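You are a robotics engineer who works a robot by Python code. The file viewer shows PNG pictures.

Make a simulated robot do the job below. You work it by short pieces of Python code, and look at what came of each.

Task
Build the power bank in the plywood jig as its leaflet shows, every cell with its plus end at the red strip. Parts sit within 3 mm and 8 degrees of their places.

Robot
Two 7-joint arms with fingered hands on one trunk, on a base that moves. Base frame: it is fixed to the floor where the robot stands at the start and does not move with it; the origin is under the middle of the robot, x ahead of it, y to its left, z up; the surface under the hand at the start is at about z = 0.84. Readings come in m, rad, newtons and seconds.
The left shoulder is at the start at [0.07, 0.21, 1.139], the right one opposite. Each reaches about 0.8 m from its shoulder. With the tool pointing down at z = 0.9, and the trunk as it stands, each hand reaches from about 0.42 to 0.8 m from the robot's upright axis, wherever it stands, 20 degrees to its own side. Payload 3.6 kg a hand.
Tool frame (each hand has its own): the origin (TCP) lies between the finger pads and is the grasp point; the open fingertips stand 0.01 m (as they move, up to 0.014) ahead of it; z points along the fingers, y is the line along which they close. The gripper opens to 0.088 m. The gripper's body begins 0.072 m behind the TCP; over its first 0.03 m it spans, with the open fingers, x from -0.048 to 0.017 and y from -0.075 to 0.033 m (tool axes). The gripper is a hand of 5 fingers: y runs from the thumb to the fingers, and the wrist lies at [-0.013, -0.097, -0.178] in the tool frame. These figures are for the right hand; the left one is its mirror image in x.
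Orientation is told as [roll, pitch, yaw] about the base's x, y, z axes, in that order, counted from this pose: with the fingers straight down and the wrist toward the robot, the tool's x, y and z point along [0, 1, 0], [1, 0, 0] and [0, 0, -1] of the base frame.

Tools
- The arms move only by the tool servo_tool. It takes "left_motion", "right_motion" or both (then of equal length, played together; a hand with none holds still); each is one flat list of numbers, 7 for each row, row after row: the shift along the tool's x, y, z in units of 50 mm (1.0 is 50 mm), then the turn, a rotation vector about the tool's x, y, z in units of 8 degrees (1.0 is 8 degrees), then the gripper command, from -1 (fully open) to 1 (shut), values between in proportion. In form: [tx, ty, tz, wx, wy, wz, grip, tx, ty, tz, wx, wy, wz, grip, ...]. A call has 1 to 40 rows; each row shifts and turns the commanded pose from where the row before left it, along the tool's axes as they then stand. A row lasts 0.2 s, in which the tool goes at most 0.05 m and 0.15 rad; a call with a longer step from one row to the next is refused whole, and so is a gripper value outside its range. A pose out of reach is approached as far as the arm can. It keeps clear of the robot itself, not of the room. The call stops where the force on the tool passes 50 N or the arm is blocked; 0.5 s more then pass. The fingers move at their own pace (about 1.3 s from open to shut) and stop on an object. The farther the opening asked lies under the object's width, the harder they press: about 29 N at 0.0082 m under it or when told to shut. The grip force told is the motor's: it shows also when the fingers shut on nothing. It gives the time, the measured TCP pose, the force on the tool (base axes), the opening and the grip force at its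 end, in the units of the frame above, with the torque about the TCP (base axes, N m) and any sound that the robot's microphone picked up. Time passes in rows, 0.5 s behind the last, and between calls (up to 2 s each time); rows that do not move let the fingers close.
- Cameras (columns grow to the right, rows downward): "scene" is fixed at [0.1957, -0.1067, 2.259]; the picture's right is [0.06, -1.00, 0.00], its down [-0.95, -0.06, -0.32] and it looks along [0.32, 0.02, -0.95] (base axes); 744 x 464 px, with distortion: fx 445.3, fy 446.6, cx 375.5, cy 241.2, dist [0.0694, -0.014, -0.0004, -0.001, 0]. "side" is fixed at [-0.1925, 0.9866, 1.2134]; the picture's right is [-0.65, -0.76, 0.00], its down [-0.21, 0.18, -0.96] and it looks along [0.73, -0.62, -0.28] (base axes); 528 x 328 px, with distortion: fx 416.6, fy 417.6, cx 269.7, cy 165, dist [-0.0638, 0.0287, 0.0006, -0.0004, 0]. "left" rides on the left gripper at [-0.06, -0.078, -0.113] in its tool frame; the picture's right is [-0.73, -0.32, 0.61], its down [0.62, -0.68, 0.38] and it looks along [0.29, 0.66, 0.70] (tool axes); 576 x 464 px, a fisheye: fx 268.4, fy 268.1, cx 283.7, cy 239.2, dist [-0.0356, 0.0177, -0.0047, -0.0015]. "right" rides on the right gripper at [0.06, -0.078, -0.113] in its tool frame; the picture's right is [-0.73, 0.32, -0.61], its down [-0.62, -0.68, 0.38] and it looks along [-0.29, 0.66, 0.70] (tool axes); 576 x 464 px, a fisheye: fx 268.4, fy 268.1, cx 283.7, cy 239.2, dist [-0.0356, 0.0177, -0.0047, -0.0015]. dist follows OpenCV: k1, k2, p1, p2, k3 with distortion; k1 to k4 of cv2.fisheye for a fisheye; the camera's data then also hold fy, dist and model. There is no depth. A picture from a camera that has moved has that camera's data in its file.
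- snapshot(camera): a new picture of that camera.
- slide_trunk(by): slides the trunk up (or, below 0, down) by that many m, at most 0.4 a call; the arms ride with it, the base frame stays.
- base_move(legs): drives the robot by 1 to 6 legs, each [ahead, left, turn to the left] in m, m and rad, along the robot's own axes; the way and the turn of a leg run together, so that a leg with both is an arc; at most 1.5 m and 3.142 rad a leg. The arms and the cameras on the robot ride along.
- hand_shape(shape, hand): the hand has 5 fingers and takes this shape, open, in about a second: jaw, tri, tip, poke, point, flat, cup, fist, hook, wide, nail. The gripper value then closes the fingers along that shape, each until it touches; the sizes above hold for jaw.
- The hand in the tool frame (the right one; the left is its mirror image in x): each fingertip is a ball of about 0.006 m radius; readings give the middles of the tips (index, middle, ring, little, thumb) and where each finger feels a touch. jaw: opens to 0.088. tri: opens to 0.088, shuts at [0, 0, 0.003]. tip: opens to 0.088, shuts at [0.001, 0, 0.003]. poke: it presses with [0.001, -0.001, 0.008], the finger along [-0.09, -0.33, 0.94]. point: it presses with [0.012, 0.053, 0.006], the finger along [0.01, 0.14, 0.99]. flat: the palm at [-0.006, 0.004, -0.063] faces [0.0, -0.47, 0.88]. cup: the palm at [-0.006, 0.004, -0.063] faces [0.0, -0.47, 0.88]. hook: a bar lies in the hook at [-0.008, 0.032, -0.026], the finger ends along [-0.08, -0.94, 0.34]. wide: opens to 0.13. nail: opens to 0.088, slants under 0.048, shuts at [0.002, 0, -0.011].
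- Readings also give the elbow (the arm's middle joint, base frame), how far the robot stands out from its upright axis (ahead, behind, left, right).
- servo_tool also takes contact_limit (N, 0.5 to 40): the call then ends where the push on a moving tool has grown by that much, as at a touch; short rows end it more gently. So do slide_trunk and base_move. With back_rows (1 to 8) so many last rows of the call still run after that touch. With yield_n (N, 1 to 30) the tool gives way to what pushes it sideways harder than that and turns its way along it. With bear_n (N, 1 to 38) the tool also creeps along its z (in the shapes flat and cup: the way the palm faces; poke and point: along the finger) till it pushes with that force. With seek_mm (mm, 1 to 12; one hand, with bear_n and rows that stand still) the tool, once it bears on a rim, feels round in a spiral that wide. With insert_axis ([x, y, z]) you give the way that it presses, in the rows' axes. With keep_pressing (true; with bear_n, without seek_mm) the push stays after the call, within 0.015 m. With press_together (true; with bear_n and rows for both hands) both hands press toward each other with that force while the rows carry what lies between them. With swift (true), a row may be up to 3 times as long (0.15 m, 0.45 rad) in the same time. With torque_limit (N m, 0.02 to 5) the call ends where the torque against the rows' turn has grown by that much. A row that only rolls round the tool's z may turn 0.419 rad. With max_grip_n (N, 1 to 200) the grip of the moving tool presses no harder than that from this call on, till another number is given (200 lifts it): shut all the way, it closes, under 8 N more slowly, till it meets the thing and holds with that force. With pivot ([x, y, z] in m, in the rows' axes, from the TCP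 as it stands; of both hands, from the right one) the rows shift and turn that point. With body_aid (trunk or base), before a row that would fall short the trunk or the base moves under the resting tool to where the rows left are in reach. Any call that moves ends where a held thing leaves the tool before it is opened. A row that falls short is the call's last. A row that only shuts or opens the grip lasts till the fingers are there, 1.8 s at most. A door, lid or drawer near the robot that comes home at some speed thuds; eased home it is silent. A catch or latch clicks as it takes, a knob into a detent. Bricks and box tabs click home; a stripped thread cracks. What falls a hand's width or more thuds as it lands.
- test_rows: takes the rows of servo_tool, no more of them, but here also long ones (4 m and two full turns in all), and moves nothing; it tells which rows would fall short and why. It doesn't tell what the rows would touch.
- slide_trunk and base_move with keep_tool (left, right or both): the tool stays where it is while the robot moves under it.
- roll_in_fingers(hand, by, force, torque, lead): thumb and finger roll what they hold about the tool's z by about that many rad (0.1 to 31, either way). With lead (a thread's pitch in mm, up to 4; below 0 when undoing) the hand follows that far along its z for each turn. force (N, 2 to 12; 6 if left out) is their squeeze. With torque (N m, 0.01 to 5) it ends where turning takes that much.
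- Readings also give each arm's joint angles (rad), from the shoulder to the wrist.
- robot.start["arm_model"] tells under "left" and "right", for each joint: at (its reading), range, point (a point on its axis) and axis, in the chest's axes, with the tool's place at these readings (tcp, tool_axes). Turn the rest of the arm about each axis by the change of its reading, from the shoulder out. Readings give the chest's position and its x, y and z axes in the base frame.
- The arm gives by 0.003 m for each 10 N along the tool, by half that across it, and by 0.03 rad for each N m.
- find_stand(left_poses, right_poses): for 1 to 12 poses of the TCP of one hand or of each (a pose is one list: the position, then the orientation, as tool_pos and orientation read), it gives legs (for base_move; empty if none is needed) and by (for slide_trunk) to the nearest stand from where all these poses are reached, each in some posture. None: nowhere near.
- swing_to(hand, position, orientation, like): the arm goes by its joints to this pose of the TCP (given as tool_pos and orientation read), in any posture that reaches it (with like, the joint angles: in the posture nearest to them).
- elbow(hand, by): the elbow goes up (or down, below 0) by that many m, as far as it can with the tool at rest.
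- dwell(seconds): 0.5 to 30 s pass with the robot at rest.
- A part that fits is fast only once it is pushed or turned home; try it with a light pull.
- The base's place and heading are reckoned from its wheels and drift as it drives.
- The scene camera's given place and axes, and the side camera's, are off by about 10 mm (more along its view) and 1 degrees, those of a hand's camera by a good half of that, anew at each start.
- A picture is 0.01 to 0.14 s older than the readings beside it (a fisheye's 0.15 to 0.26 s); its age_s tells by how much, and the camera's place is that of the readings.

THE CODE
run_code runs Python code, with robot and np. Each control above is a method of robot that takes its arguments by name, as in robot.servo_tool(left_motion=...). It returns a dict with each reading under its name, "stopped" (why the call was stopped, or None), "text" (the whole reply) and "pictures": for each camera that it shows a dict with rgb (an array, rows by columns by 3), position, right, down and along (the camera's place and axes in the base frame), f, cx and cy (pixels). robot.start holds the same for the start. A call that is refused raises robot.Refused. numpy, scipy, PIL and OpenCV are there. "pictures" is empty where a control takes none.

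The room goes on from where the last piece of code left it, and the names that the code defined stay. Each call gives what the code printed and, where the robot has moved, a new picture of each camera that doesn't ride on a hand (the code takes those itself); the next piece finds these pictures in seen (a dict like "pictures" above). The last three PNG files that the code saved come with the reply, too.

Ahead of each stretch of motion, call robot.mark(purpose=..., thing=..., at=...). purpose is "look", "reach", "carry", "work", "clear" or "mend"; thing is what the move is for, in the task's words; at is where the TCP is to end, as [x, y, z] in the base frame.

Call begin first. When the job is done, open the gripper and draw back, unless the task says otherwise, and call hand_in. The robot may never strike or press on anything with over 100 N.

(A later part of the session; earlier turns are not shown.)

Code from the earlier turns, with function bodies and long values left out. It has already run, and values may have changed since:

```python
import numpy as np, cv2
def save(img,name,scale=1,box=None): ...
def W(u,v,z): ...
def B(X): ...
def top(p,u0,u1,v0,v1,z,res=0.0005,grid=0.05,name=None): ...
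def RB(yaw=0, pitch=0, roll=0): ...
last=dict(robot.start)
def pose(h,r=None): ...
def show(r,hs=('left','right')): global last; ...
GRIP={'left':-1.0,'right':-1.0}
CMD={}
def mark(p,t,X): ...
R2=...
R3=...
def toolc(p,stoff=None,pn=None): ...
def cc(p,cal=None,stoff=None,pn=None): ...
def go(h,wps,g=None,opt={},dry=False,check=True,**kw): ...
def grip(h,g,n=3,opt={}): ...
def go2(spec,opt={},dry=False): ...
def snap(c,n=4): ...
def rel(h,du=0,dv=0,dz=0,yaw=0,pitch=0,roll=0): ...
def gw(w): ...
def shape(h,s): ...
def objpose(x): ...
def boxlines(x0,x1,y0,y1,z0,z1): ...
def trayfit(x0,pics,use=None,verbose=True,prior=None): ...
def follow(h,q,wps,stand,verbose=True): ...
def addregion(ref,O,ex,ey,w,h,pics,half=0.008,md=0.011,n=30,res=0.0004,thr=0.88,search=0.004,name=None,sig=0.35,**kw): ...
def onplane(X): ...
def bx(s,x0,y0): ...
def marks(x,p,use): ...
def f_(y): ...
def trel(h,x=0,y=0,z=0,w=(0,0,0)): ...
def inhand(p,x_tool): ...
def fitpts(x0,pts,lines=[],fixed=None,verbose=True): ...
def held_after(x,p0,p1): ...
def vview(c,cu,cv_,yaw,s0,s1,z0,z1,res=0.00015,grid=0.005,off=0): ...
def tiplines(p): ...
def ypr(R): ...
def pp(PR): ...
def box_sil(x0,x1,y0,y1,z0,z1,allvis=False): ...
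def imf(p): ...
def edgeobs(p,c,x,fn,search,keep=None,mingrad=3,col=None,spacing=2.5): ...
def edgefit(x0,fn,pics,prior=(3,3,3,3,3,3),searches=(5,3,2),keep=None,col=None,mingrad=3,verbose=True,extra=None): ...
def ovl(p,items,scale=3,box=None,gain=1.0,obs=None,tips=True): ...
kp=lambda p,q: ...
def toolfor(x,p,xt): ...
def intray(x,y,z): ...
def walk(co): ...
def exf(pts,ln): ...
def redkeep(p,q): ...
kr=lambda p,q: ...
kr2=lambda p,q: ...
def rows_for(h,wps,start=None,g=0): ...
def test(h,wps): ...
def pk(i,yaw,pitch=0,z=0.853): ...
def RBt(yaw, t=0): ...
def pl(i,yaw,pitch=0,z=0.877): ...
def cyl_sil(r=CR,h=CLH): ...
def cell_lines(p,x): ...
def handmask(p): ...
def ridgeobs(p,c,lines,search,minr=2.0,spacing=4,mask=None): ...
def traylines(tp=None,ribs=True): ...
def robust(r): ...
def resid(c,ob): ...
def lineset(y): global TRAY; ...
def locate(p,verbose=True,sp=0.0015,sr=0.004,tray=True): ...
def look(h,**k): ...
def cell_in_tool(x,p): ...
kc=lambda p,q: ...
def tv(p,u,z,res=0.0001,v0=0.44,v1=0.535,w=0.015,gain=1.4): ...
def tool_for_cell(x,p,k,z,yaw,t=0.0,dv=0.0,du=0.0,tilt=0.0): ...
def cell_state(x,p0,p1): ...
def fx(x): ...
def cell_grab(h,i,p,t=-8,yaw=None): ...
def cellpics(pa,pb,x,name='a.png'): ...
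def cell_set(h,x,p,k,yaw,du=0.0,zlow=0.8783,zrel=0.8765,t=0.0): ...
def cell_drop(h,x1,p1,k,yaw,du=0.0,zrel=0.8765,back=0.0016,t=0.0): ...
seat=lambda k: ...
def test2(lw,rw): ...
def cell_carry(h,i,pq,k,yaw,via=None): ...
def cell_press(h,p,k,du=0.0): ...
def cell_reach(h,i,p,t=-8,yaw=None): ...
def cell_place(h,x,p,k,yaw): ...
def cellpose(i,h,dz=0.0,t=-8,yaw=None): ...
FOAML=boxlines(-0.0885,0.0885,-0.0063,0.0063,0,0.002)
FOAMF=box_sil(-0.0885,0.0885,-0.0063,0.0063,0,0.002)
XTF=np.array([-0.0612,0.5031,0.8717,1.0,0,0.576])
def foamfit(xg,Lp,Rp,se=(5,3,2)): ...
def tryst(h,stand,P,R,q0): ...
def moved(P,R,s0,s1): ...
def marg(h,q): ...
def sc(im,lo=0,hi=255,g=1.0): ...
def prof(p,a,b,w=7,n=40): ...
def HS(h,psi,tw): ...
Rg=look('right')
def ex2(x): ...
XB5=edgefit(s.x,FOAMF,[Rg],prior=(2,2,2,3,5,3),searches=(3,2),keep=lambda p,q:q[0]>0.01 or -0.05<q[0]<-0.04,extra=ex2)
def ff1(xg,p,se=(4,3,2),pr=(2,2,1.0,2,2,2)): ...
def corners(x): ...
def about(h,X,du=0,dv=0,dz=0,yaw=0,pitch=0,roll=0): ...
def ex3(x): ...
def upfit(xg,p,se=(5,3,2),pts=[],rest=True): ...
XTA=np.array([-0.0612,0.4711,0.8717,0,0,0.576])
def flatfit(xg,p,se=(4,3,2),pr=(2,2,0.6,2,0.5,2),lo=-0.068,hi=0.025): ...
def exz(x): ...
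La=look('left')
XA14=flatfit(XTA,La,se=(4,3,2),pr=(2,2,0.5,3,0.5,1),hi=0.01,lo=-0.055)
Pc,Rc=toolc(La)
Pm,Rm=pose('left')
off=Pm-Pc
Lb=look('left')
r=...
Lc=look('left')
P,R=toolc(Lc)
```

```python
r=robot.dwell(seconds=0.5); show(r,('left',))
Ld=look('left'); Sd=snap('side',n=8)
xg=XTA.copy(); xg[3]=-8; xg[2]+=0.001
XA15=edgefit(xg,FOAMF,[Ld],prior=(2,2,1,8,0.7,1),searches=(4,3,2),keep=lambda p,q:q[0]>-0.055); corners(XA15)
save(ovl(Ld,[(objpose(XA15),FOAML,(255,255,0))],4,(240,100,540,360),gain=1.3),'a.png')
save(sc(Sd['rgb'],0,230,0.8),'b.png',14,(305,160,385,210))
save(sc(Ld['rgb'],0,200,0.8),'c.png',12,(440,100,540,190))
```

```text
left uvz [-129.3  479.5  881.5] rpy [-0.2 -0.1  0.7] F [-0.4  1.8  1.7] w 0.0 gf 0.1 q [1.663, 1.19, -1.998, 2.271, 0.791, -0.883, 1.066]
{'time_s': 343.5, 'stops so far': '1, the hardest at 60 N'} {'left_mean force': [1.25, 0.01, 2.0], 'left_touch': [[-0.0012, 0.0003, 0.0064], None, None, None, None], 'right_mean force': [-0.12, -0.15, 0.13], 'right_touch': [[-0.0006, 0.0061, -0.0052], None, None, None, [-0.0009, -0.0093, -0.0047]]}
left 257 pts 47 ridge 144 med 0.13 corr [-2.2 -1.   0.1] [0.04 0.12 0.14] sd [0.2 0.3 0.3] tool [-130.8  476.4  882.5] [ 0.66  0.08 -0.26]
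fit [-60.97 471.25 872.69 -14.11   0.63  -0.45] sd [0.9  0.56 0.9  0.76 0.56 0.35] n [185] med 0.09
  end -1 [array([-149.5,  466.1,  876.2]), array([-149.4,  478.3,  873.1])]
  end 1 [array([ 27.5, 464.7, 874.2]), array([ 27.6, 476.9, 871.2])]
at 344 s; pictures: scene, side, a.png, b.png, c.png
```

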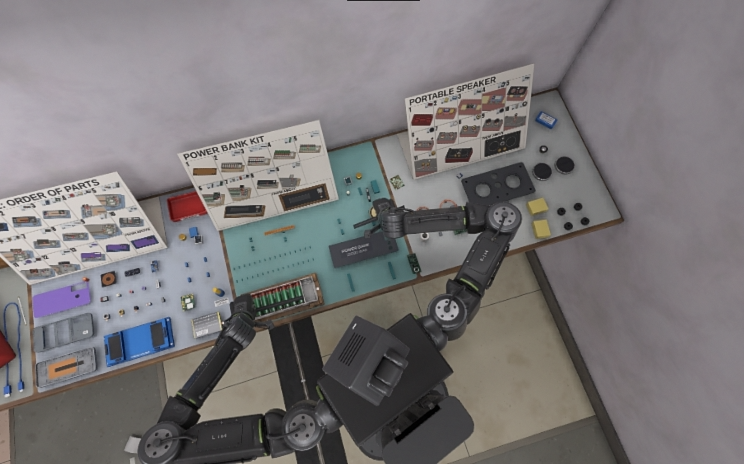

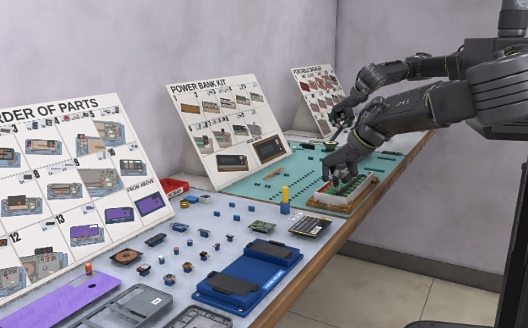

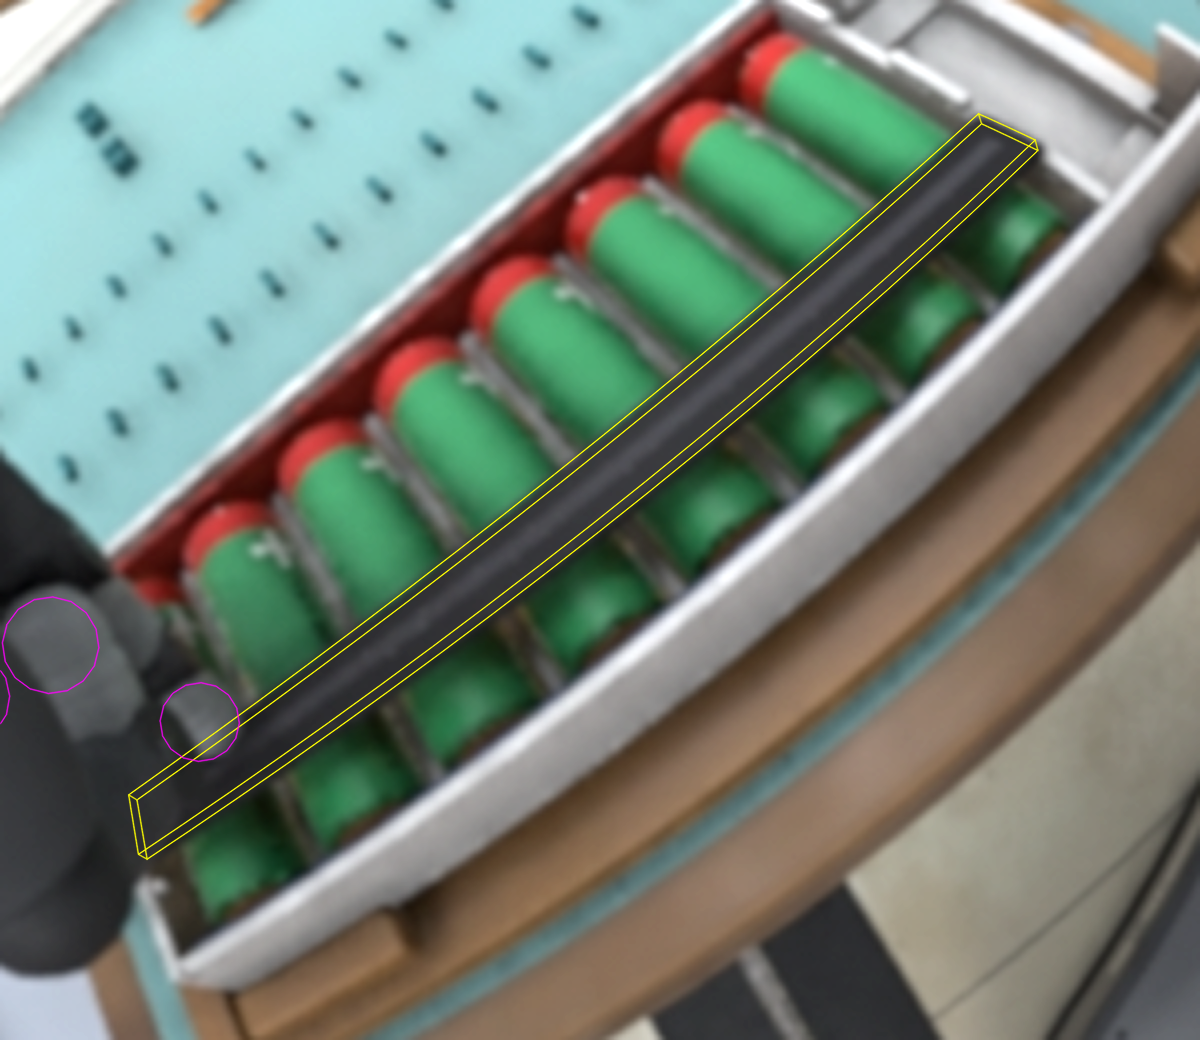

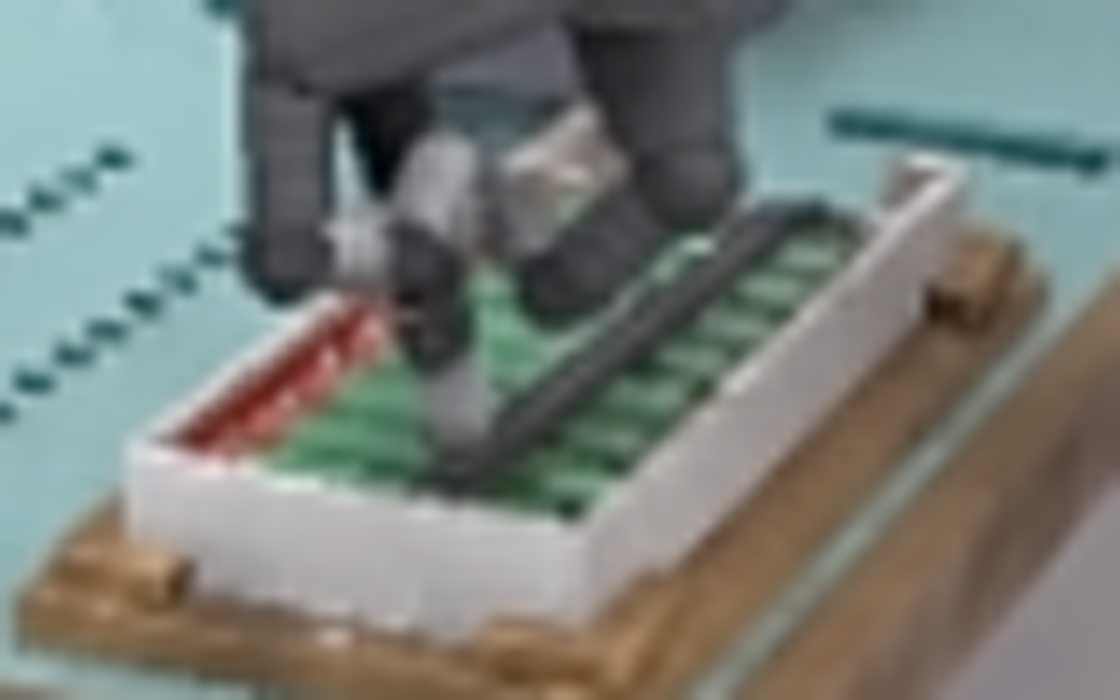

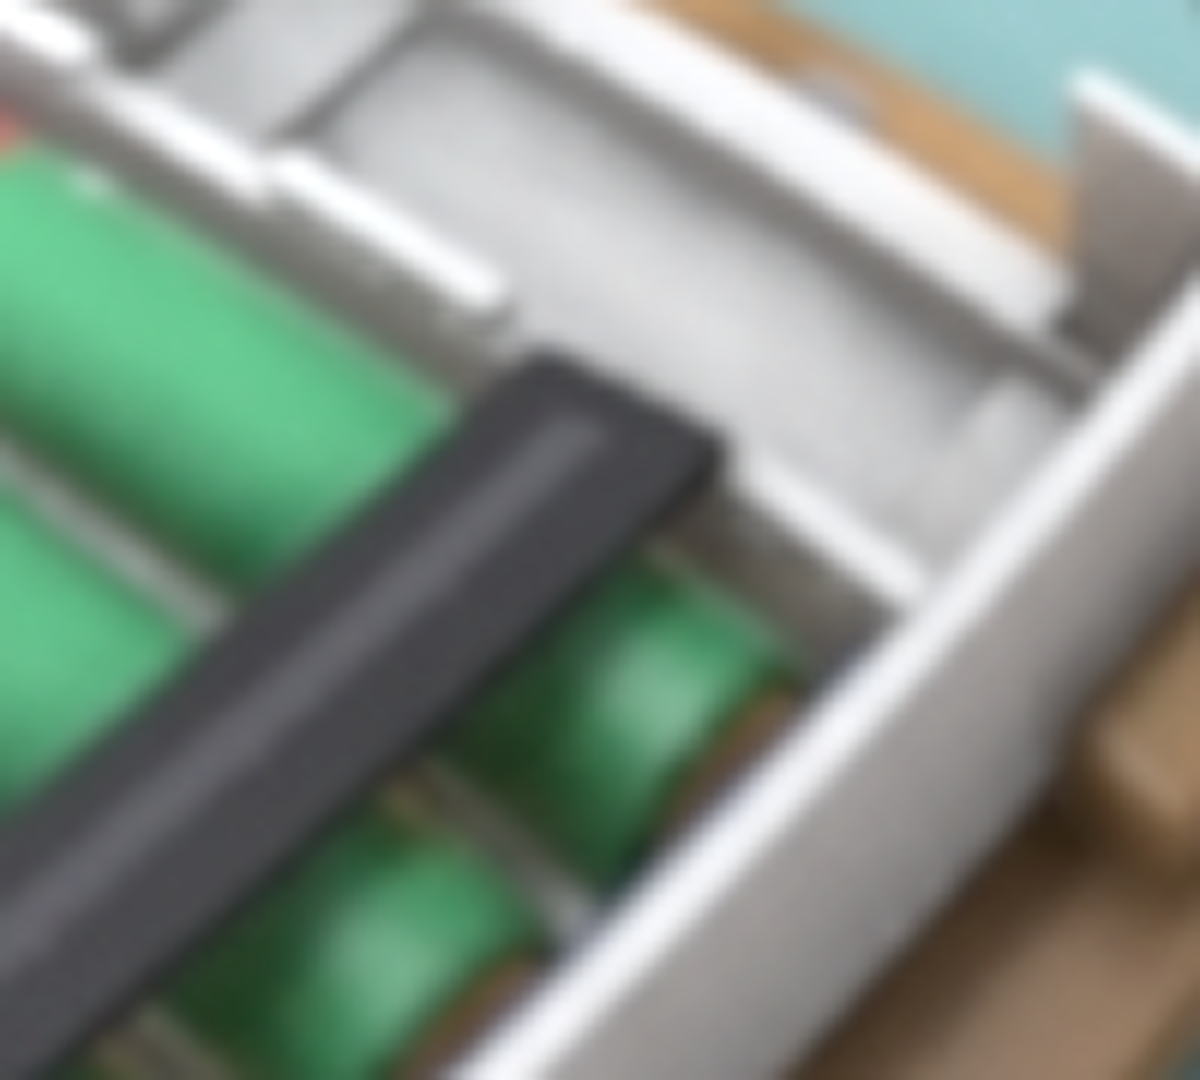

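```python
CMD['left']=pose('left')
r=go('left',[rel('left',0,0.001,0.005),rel('left',0.012,-0.006,0.008)],step=0.005,blend=0.002,hold=1)
Le=look('left')
XA16=edgefit(XTA,FOAMF,[Le],prior=(2,2,1,8,0.7,1),searches=(4,3,2),keep=lambda p,q:q[0]>-0.04 or (q[1]<0 or q[0]<-0.088)); corners(XA16)
P,R=toolc(Le); print(np.round(B(P+R@np.array(last['left_fingertips'][0]))*1000,1))
save(ovl(Le,[(objpose(XTA),FOAML,(255,255,0))],4,(220,100,540,380),gain=1.3),'a.png')
top(cc(Le),-0.17,0.05,0.44,0.535,0.8737,0.00018,0.01,'b.png')
```

```text
left uvz [-116.7  472.2  888.9] rpy [-0.2 -0.1  0.7] F [-0.4  1.1  0.1] w 0.0 gf 0.1 q [1.665, 1.185, -1.984, 2.32, 0.782, -0.927, 1.103]
{'time_s': 345.0, "left joints allow a turn about the tool's z of": [2.793, -2.094], 'stops so far': '1, the hardest at 60 N'} {'right_touch': [[-0.0014, 0.0055, -0.0055], None, None, None, [-0.0019, -0.0087, -0.0053]]}
  err mm [ 0.5 -1.3 -0.6] deg [0. 0. 0.]
left 259 pts 56 ridge 141 med 0.13 corr [-2.1 -0.5 -1.2] [-0.07  0.13  0.29] sd [0.2 0.2 0.3] tool [-118.9  470.1  889. ] [ 0.64  0.07 -0.23]
fit [-59.75 472.06 871.44   3.46   0.23  -0.11] sd [0.6  0.27 0.41 1.21 0.57 0.35] n [189] med 0.15
  end -1 [array([-148.3,  465.9,  872.4]), array([-148.2,  478.5,  873.2])]
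  end 1 [array([ 28.7, 465.5, 871.7]), array([ 28.8, 478.1, 872.5])]
[-117.3  469.5  885.3]
at 345 s; pictures: scene, side, a.png, b.png
```

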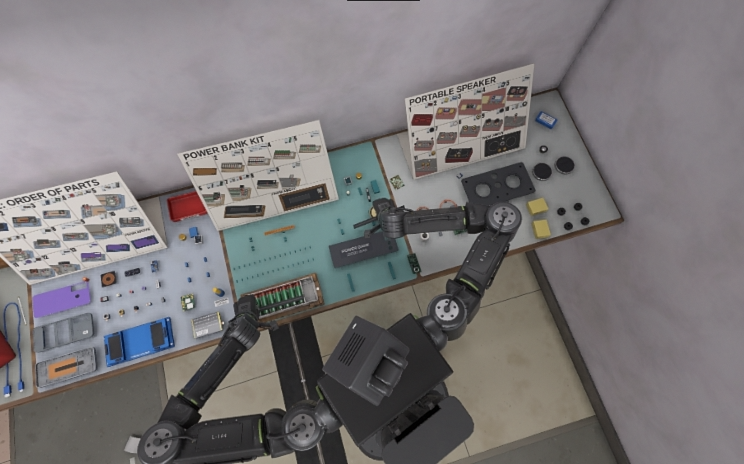

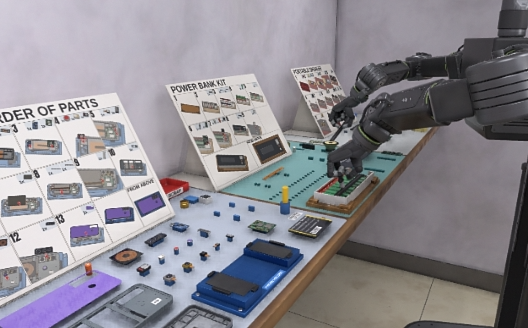

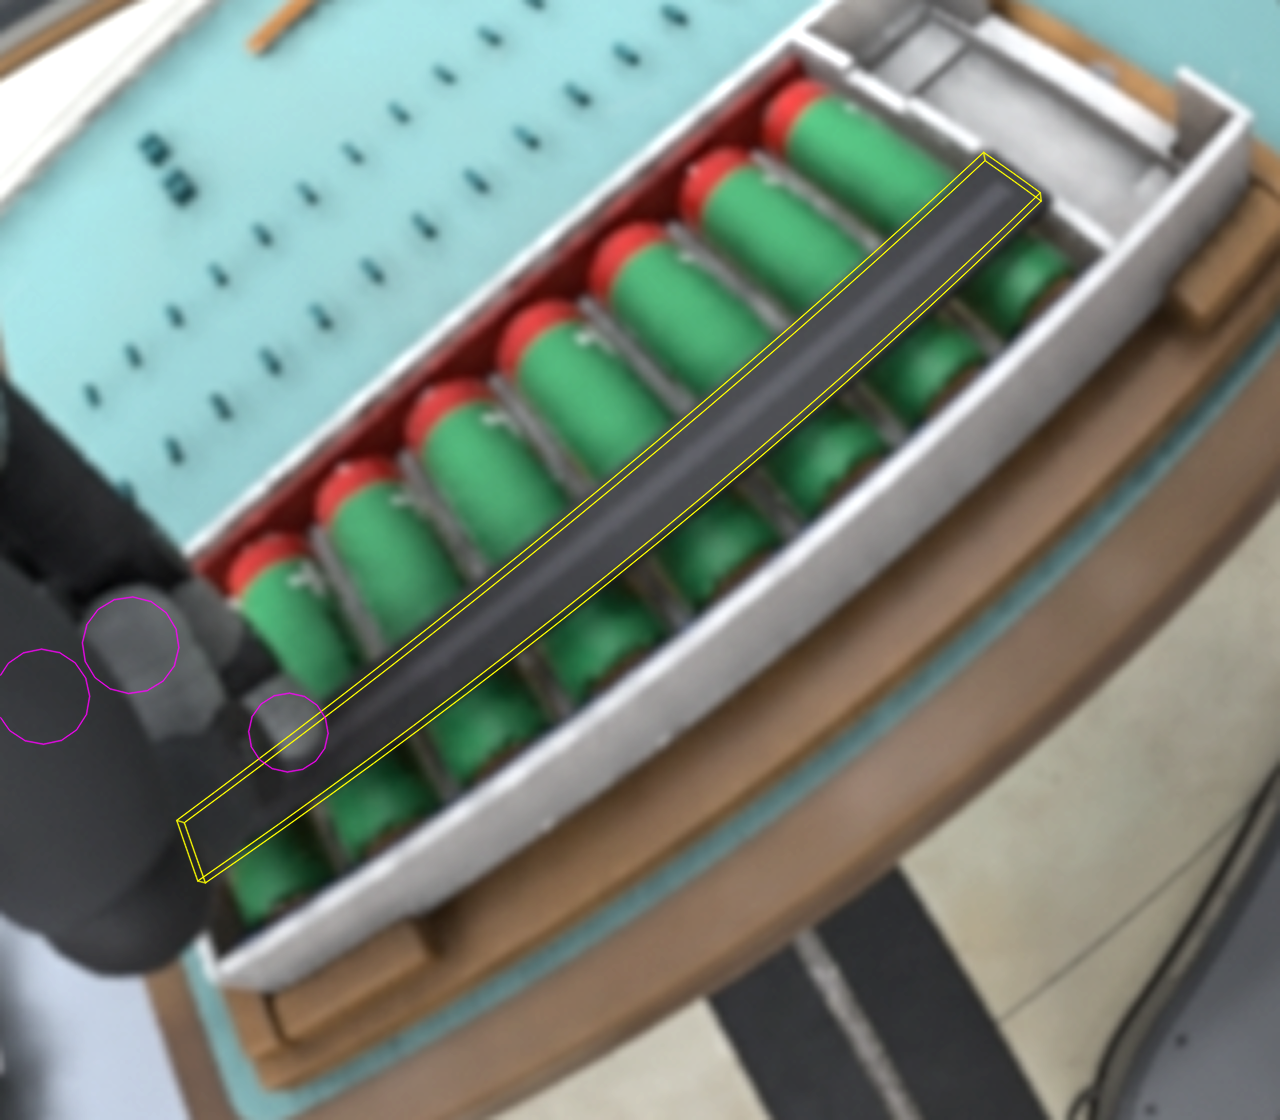

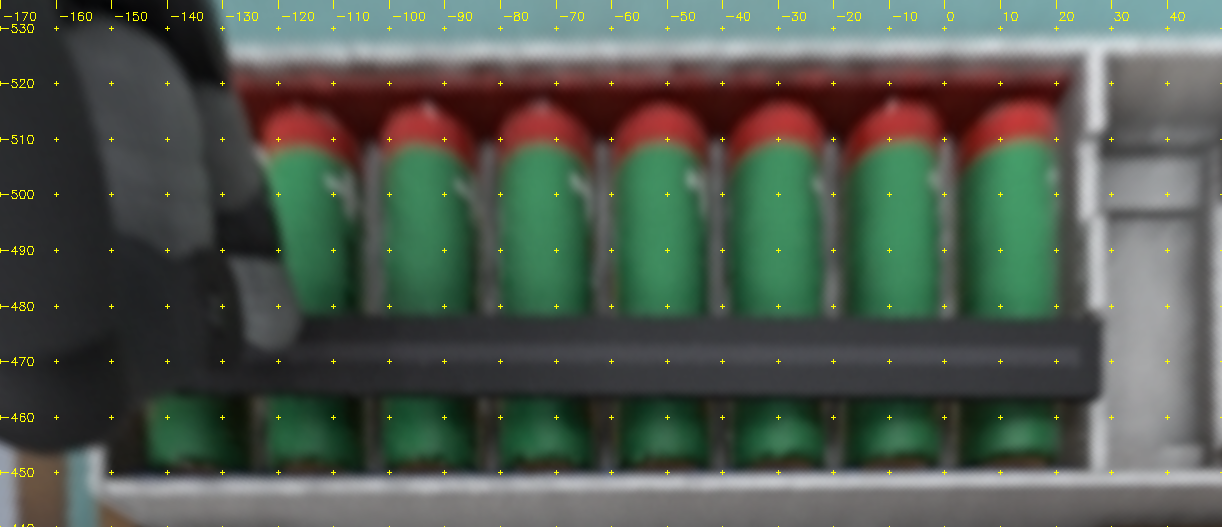

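```python
CMD['left']=pose('left')
r=go('left',[rel('left',0.001,0.001,-0.012)],step=0.003,opt=dict(contact_limit=10))
print(r['left_fingertips'])
Lf=look('left')
XA17=edgefit(XTA,FOAMF,[Lf],prior=(2,2,1,8,0.7,1),searches=(4,3,2),keep=lambda p,q:q[0]>-0.04 or (q[1]<0 and q[0]>-0.08)); corners(XA17)
P,R=toolc(Lf); print(np.round(B(P+R@np.array(last['left_fingertips'][0]))*1000,1))
top(cc(Lf),-0.17,0.05,0.44,0.535,0.8737,0.00018,0.01,'b.png')
```

```text
STOPPED stopped in row 6 (left hand): the force on the tool changed by as much as was asked; the commanded pose now lies on the row's line, as far along as the tool got
left uvz [-116.5  472.9  883.4] rpy [-0.2 -0.3  0.7] F [ 0.5 -0.5  2.1] w 0.0 gf 0.0 q [1.644, 1.18, -1.979, 2.314, 0.754, -0.922, 1.115]
{'time_s': 346.9, "left joints allow a turn about the tool's z of": [2.967, -2.094], 'stops so far': '1, the hardest at 60 N', 'stopped in row 6 (left hand)': "the force on the tool changed by as much as was asked; the commanded pose now lies on the row's line, as far along as the tool got"} {'left_touch': [[-0.0039, 0.0024, 0.0082], None, None, None, None], 'right_touch': [[-0.0015, 0.0047, -0.0052], None, None, None, [-0.0011, -0.0089, -0.005]]}
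  err mm [-0.8 -0.3  6.5] deg [ 0.29  0.   -0.  ]
[[-0.0014, -0.0012, 0.0022], [0.0073, -0.003, -0.0389], [0.0212, -0.0063, -0.0459], [0.032, -0.0068, -0.0507], [-0.0054, -0.0033, -0.0348]]
left 260 pts 55 ridge 143 med 0.14 corr [-1.5  0.1  0.7] [0.04 0.02 0.25] sd [0.2 0.2 0.3] tool [-118.4  472.1  883.8] [ 0.71 -0.25 -0.17]
fit [-60.07 471.51 872.05   2.12   0.19  -0.11] sd [0.79 0.59 0.9  1.35 0.56 0.36] n [186] med 0.12
  end -1 [array([-148.6,  465.3,  873.1]), array([-148.5,  477.9,  873.6])]
  end 1 [array([ 28.4, 465. , 872.5]), array([ 28.4, 477.6, 873. ])]
[-117.   470.9  881.6]
at 347 s; pictures: scene, side, b.png
```

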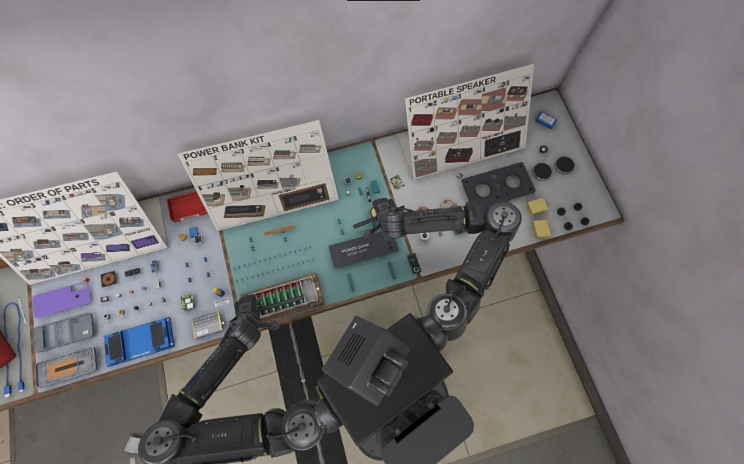

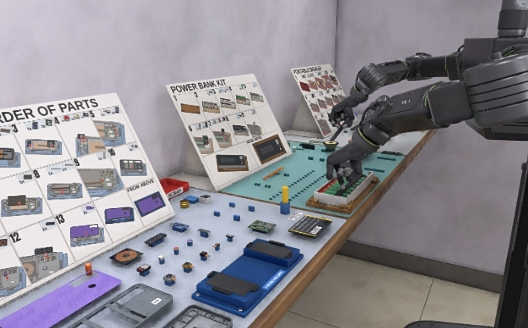

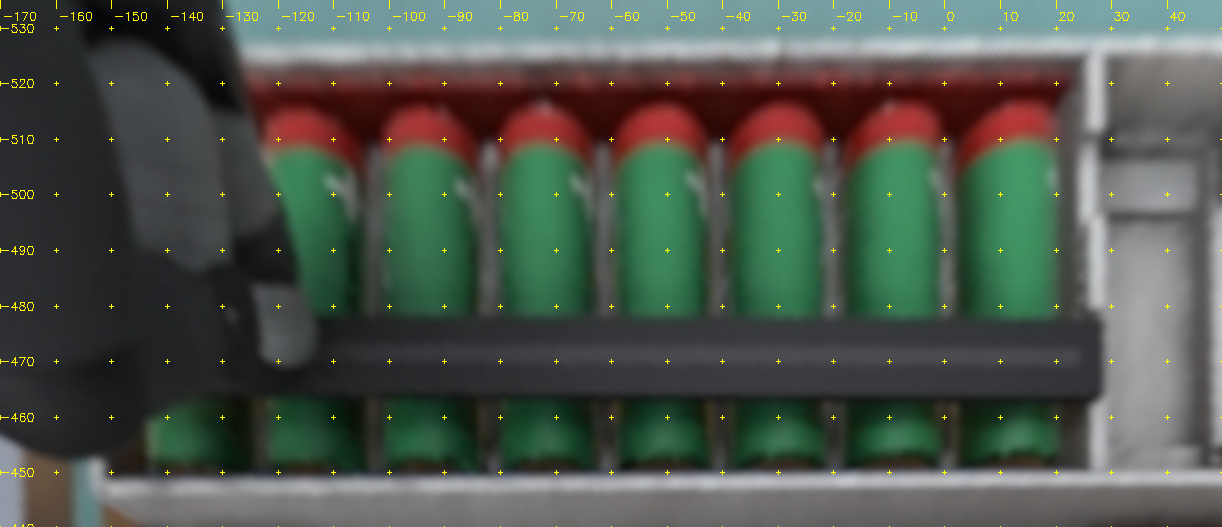

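```python
import inspect
print(pp(pose('left')), pp(pose('right')))
print(GRIP, XB5, XTF, XTA)
```

```text
(array([-116.5,  472.9,  883.4]), array([ 0.68, -0.34, -0.17])) (array([328.5, 645.7, 921.7]), array([-0.06, -0.06,  0.11]))
{'left': -1.0, 'right': 1} [  0.32659702   0.64083001   0.92947163  -3.78706656  14.9880915  181.10292834] [-0.0612  0.5031  0.8717  1.      0.      0.576 ] [-0.0612  0.4711  0.8717  0.      0.      0.576 ]
at 347 s; pictures: none, as the robot has not moved
```

```python
ps=snap('scene',4); 
save(top(cc(ps),-0.35,0.5,0.40,0.88,0.86,0.0007,0.05),'a.png')
save(R3,'b.png',1) if isinstance(R3,np.ndarray) else print(type(R3))
save(R2,'c.png',1) if isinstance(R2,np.ndarray) else print(type(R2))
```

```text
<class 'dict'>
<class 'dict'>
at 347 s; pictures: a.png
```

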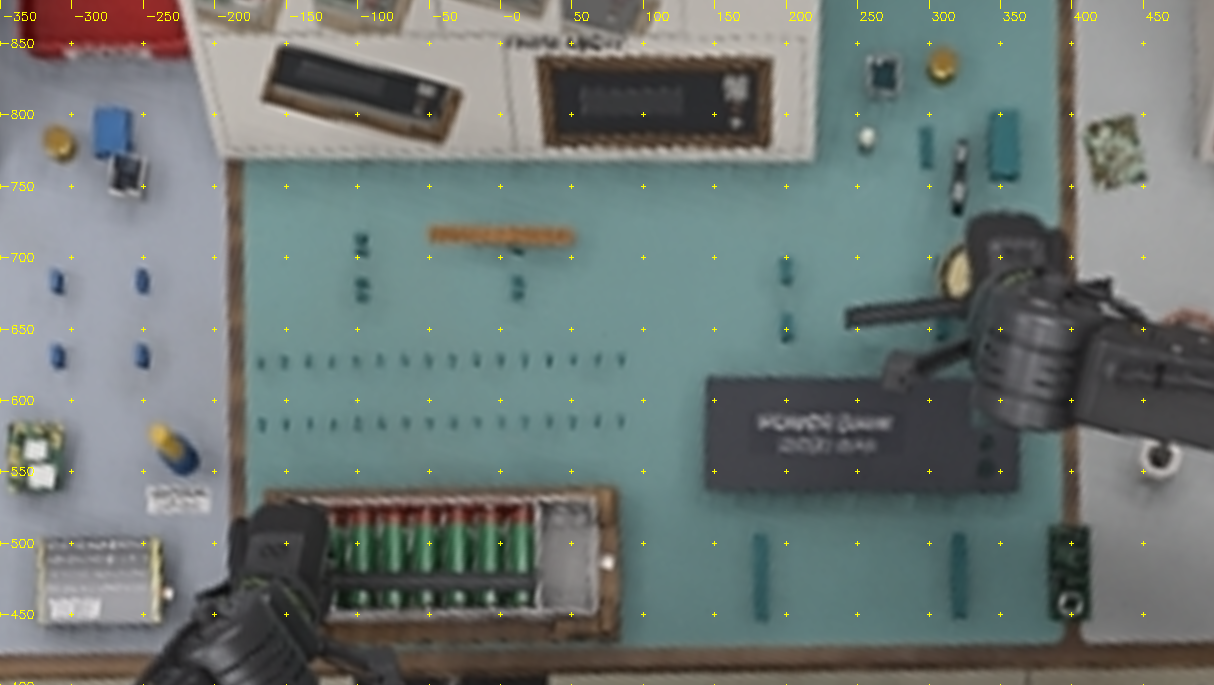

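```python
save(R2['rgb'],'a.png',2); save(R3['rgb'],'b.png',2)
```

```text
at 347 s; pictures: a.png, b.png
```

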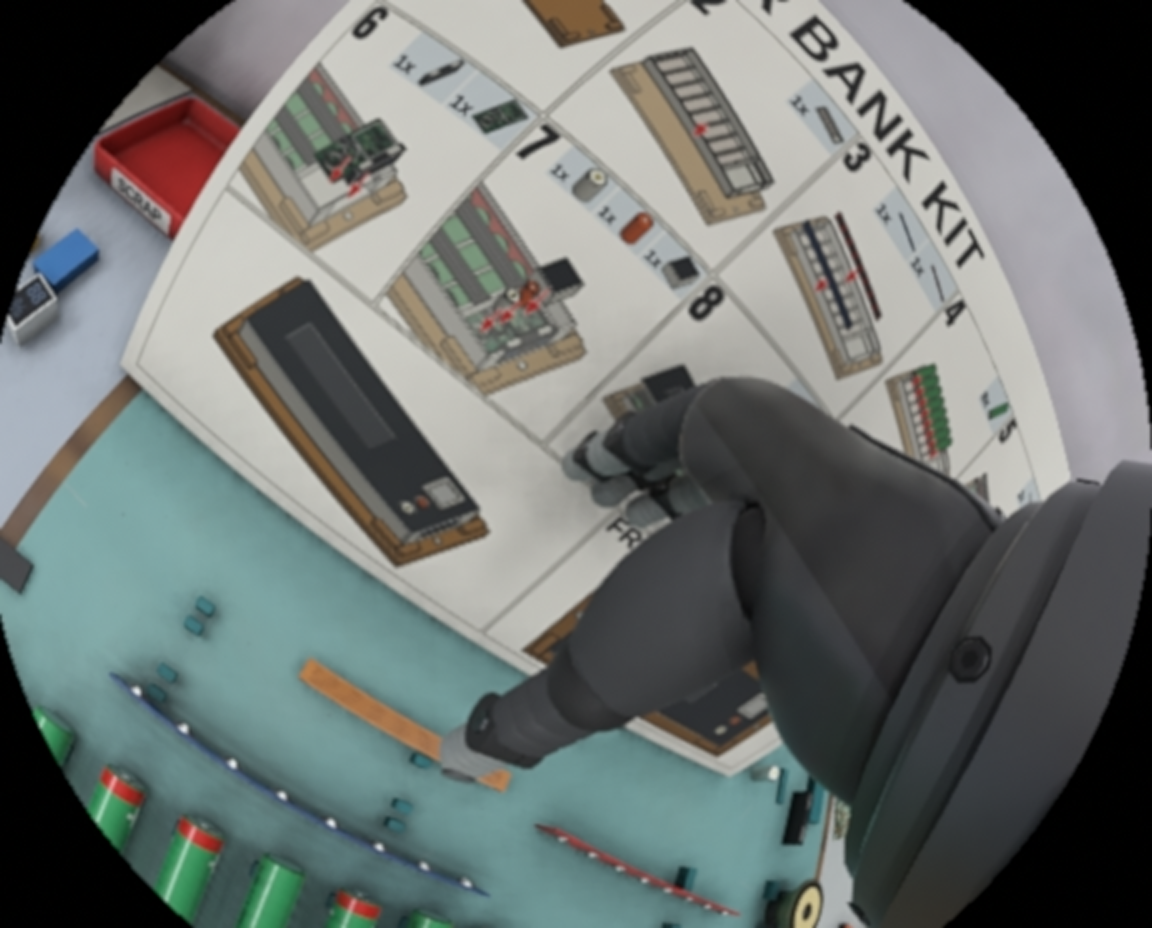

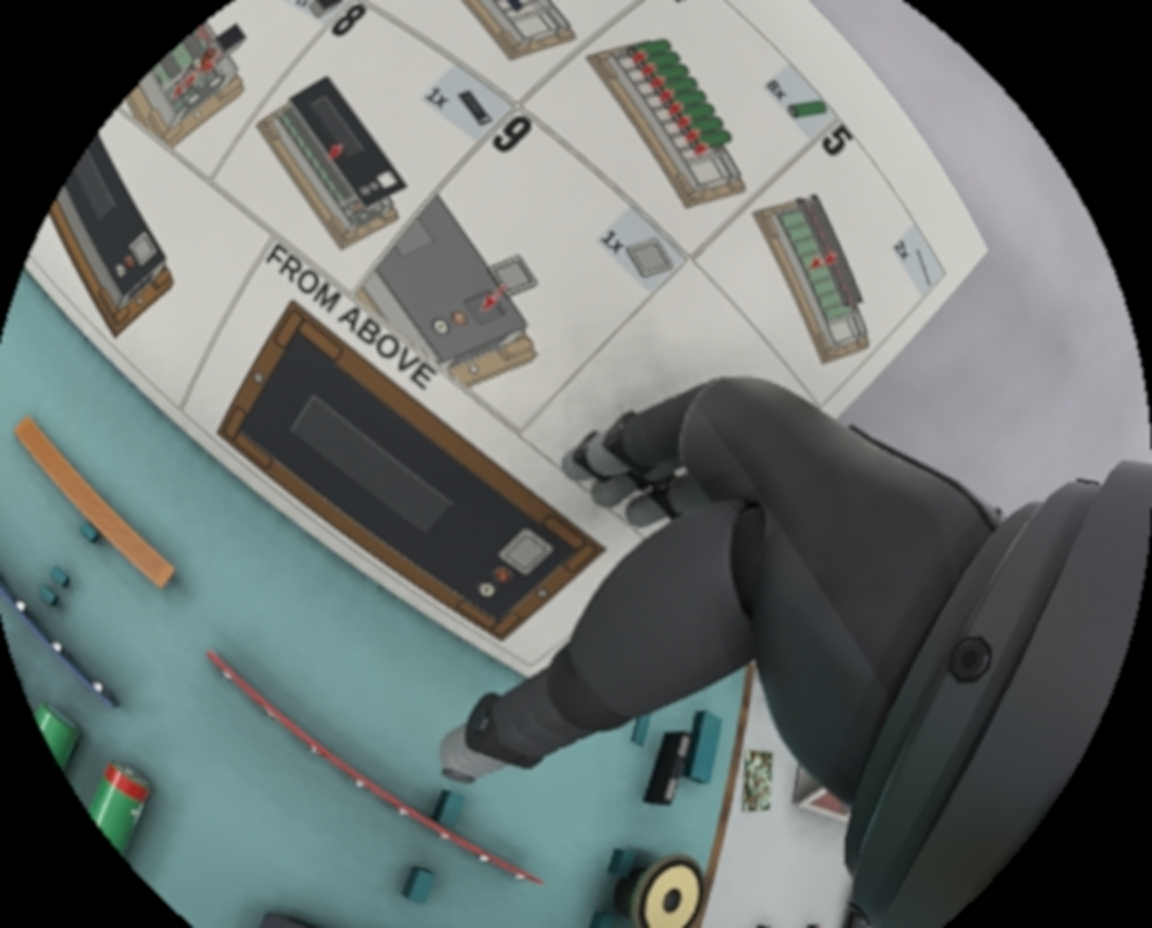

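```python
CMD['left']=pose('left'); CMD['right']=pose('right')
xt=XTF.copy(); xt[2]=0.888; xt[5]+=180; xt[3]=-3; xt[4]=2
Pt,Rt=toolfor(XB5,Rg,xt); print(pp((Pt,Rt)), pp(toolc(Rg)))
spec={'left':dict(wps=[(W(-0.118,0.473,0.915),RB(0)),(W(-0.25,0.515,0.935),RB(-65))]),
      'right':dict(wps=[(W(0.15,0.60,0.935),RB(0,0,8)),(W(-0.02,0.52,0.91),RB(-0.5,0,13)),(Pt+W(0.002,0.003,0),RB(-0.5,0,13))])}
r=go2(spec,dry=True)
```

```text
(array([-63.1, 507.3, 881.2]), array([-0.54,  0.93, 13.2 ])) (array([326.2, 645.1, 922.5]), array([ 0.01, -0.11,  0.23]))
14 rows: every row is in reach
left fingertips at the last pose, as now bent (base frame): [[0.397, 0.41, 0.933], [0.403, 0.418, 0.974], [0.41, 0.43, 0.981], [0.417, 0.438, 0.986], [0.393, 0.409, 0.969]]
right fingertips at the last pose, as now bent (base frame): [[0.467, 0.236, 0.892], [0.463, 0.215, 0.927], [0.466, 0.2, 0.929], [0.469, 0.19, 0.931], [0.447, 0.227, 0.893]]
at 347 s; pictures: scene, side
```

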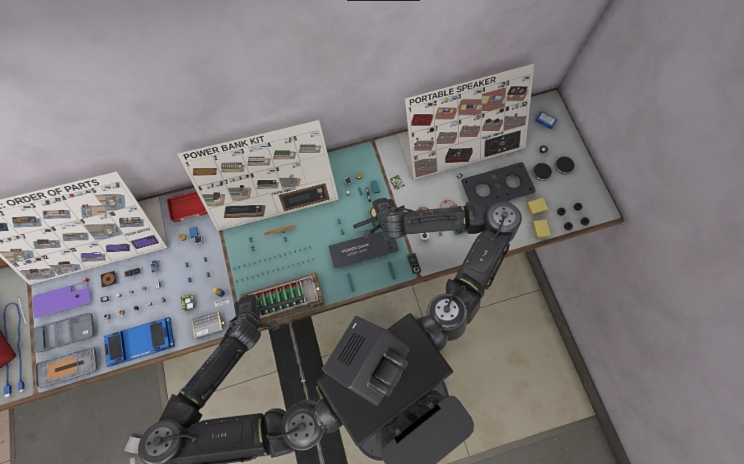

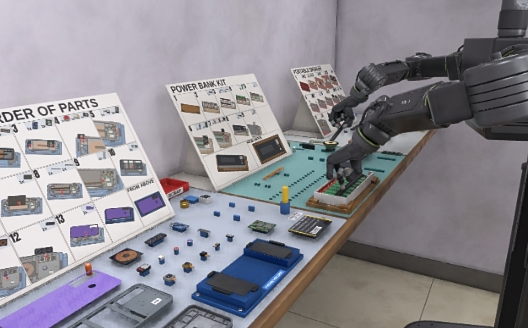

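```python
spec['right']['wps'][-1]=(Pt+W(0.002,0.0015,0.003),RB(-0.5,0,13))
mark('carry','foam strip',spec['right']['wps'][-1][0])
spec['right']['hold']=1
r=go2(spec)
Rh=look('right'); Lh=look('left')
print(pp(toolc(Rh)),pp(toolc(Lh)))
xg=held_after(XB5,Rg,Rh); print(xg)
save(ovl(Rh,[(objpose(xg),FOAML,(0,255,0)),(objpose(XTF),FOAML,(255,0,255))],2,None,1.3),'a.png')
save(ovl(Lh,[(objpose(xg),FOAML,(0,255,0)),(objpose(XTF),FOAML,(255,0,255))],2,None,1.3),'b.png')
```

```text
STOPPED stopped in row 15 (right hand): the held thing left the tool; the commanded pose is now the measured one
left uvz [-250.5  514.7  935.1] rpy [ -0.1   0.1 -65. ] F [-0.6 -0.3  0.3] w 0.0 gf 0.1 q [1.688, 1.084, -1.801, 1.414, 2.264, -1.223, -1.293]
right uvz [-63.2 508.9 884.5] rpy [12.7  0.1 -0.5] F [ 0.2  0.2 -0.3] w 0.0002 gf 2.7 q [1.724, -0.099, -1.948, 1.724, 1.007, -1.408, 2.386]
{'time_s': 350.8, "left joints allow a turn about the tool's z of": [0.349, -2.967], "right joints allow a turn about the tool's z of": [0.873, -3.491], 'stops so far': '1, the hardest at 60 N', 'stopped in row 15 (right hand)': 'the held thing left the tool; the commanded pose is now the measured one'} {}
   left err mm [-0.5 -0.3  0.1] deg [-0.13  0.    0.02]
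   right err mm [-2.1  0.1  0.3] deg [-0.12 -0.34 -0.02]
right 262 pts 126 ridge 150 med 0.16 corr [ 0.4  0.9 -0.3] [-0.01  0.02  0.32] sd [0.1 0.1 0.2] tool [-64.6 506.9 885.9] [-0.46  0.05 12.81]
left 263 pts 80 ridge 66 med 0.15 corr [-3.1 -0.7  0.4] [0.09 0.05 0.23] sd [0.1 0.1 0.3] tool [-251.7  512.4  935.7] [-64.84   0.18  -0.13]
(array([-64.6, 506.9, 885.9]), array([-0.46,  0.05, 12.81])) (array([-251.7,  512.4,  935.7]), array([-64.84,   0.18,  -0.13]))
[  -0.06277227    0.50262997    0.89267101   -3.87288812    2.40841447 -179.37738574]
at 351 s; pictures: scene, side, a.png, b.png
```

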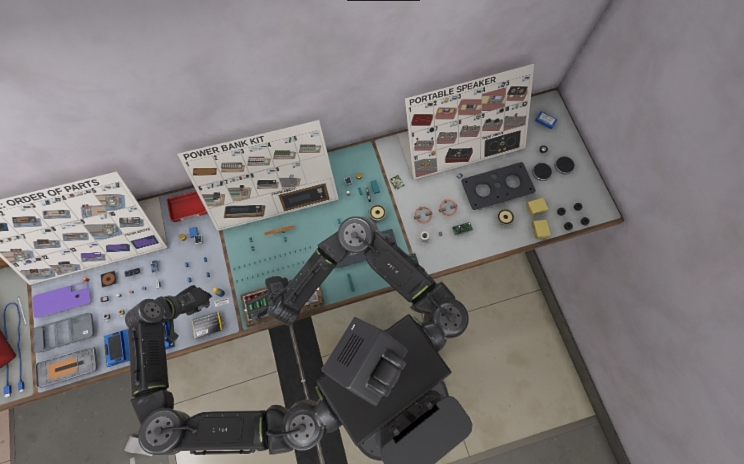

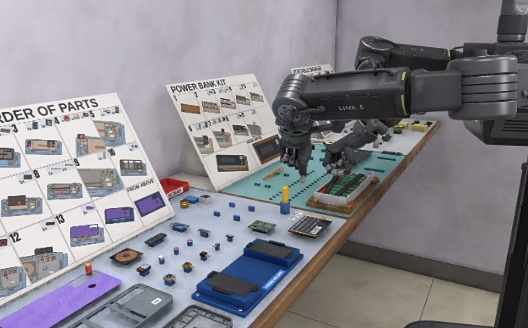

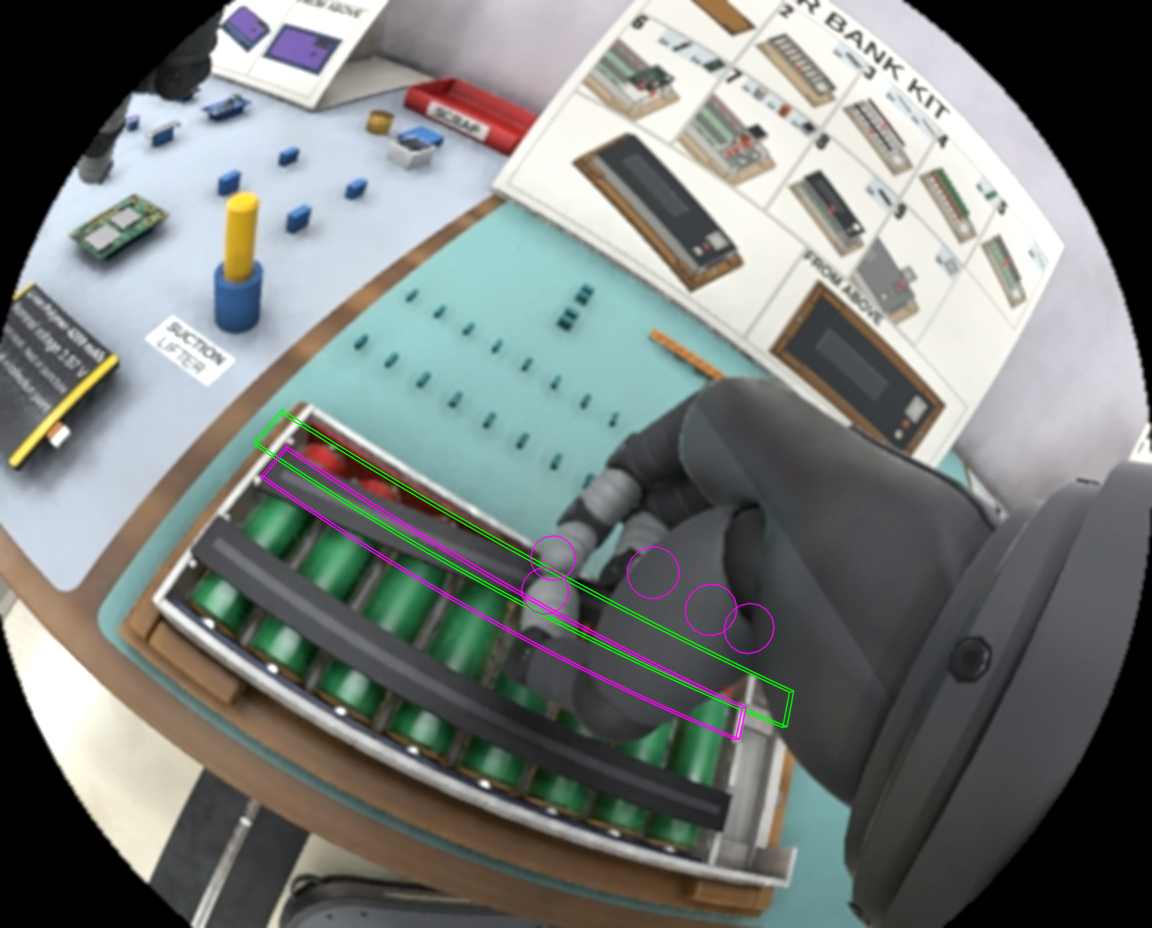

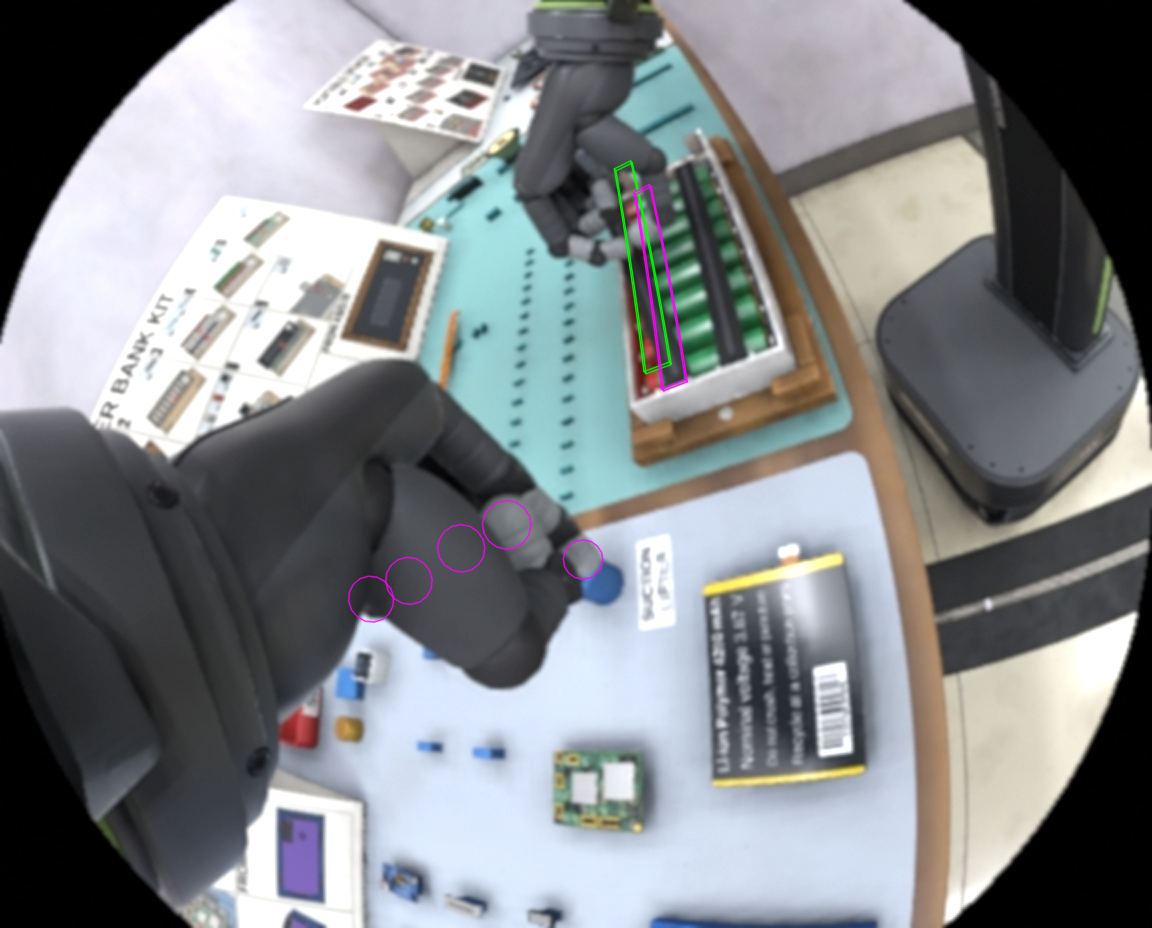

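```python
save(sc(Rh['rgb'],0,200,0.7),'a.png',4,(100,180,420,460))
save(sc(Lh['rgb'],0,220,0.7),'b.png',6,(270,50,420,230))
ps=snap('side'); save(sc(ps['rgb'],0,220,0.8),'c.png',8,(290,140,400,225))
```

```text
at 351 s; pictures: a.png, b.png, c.png
```

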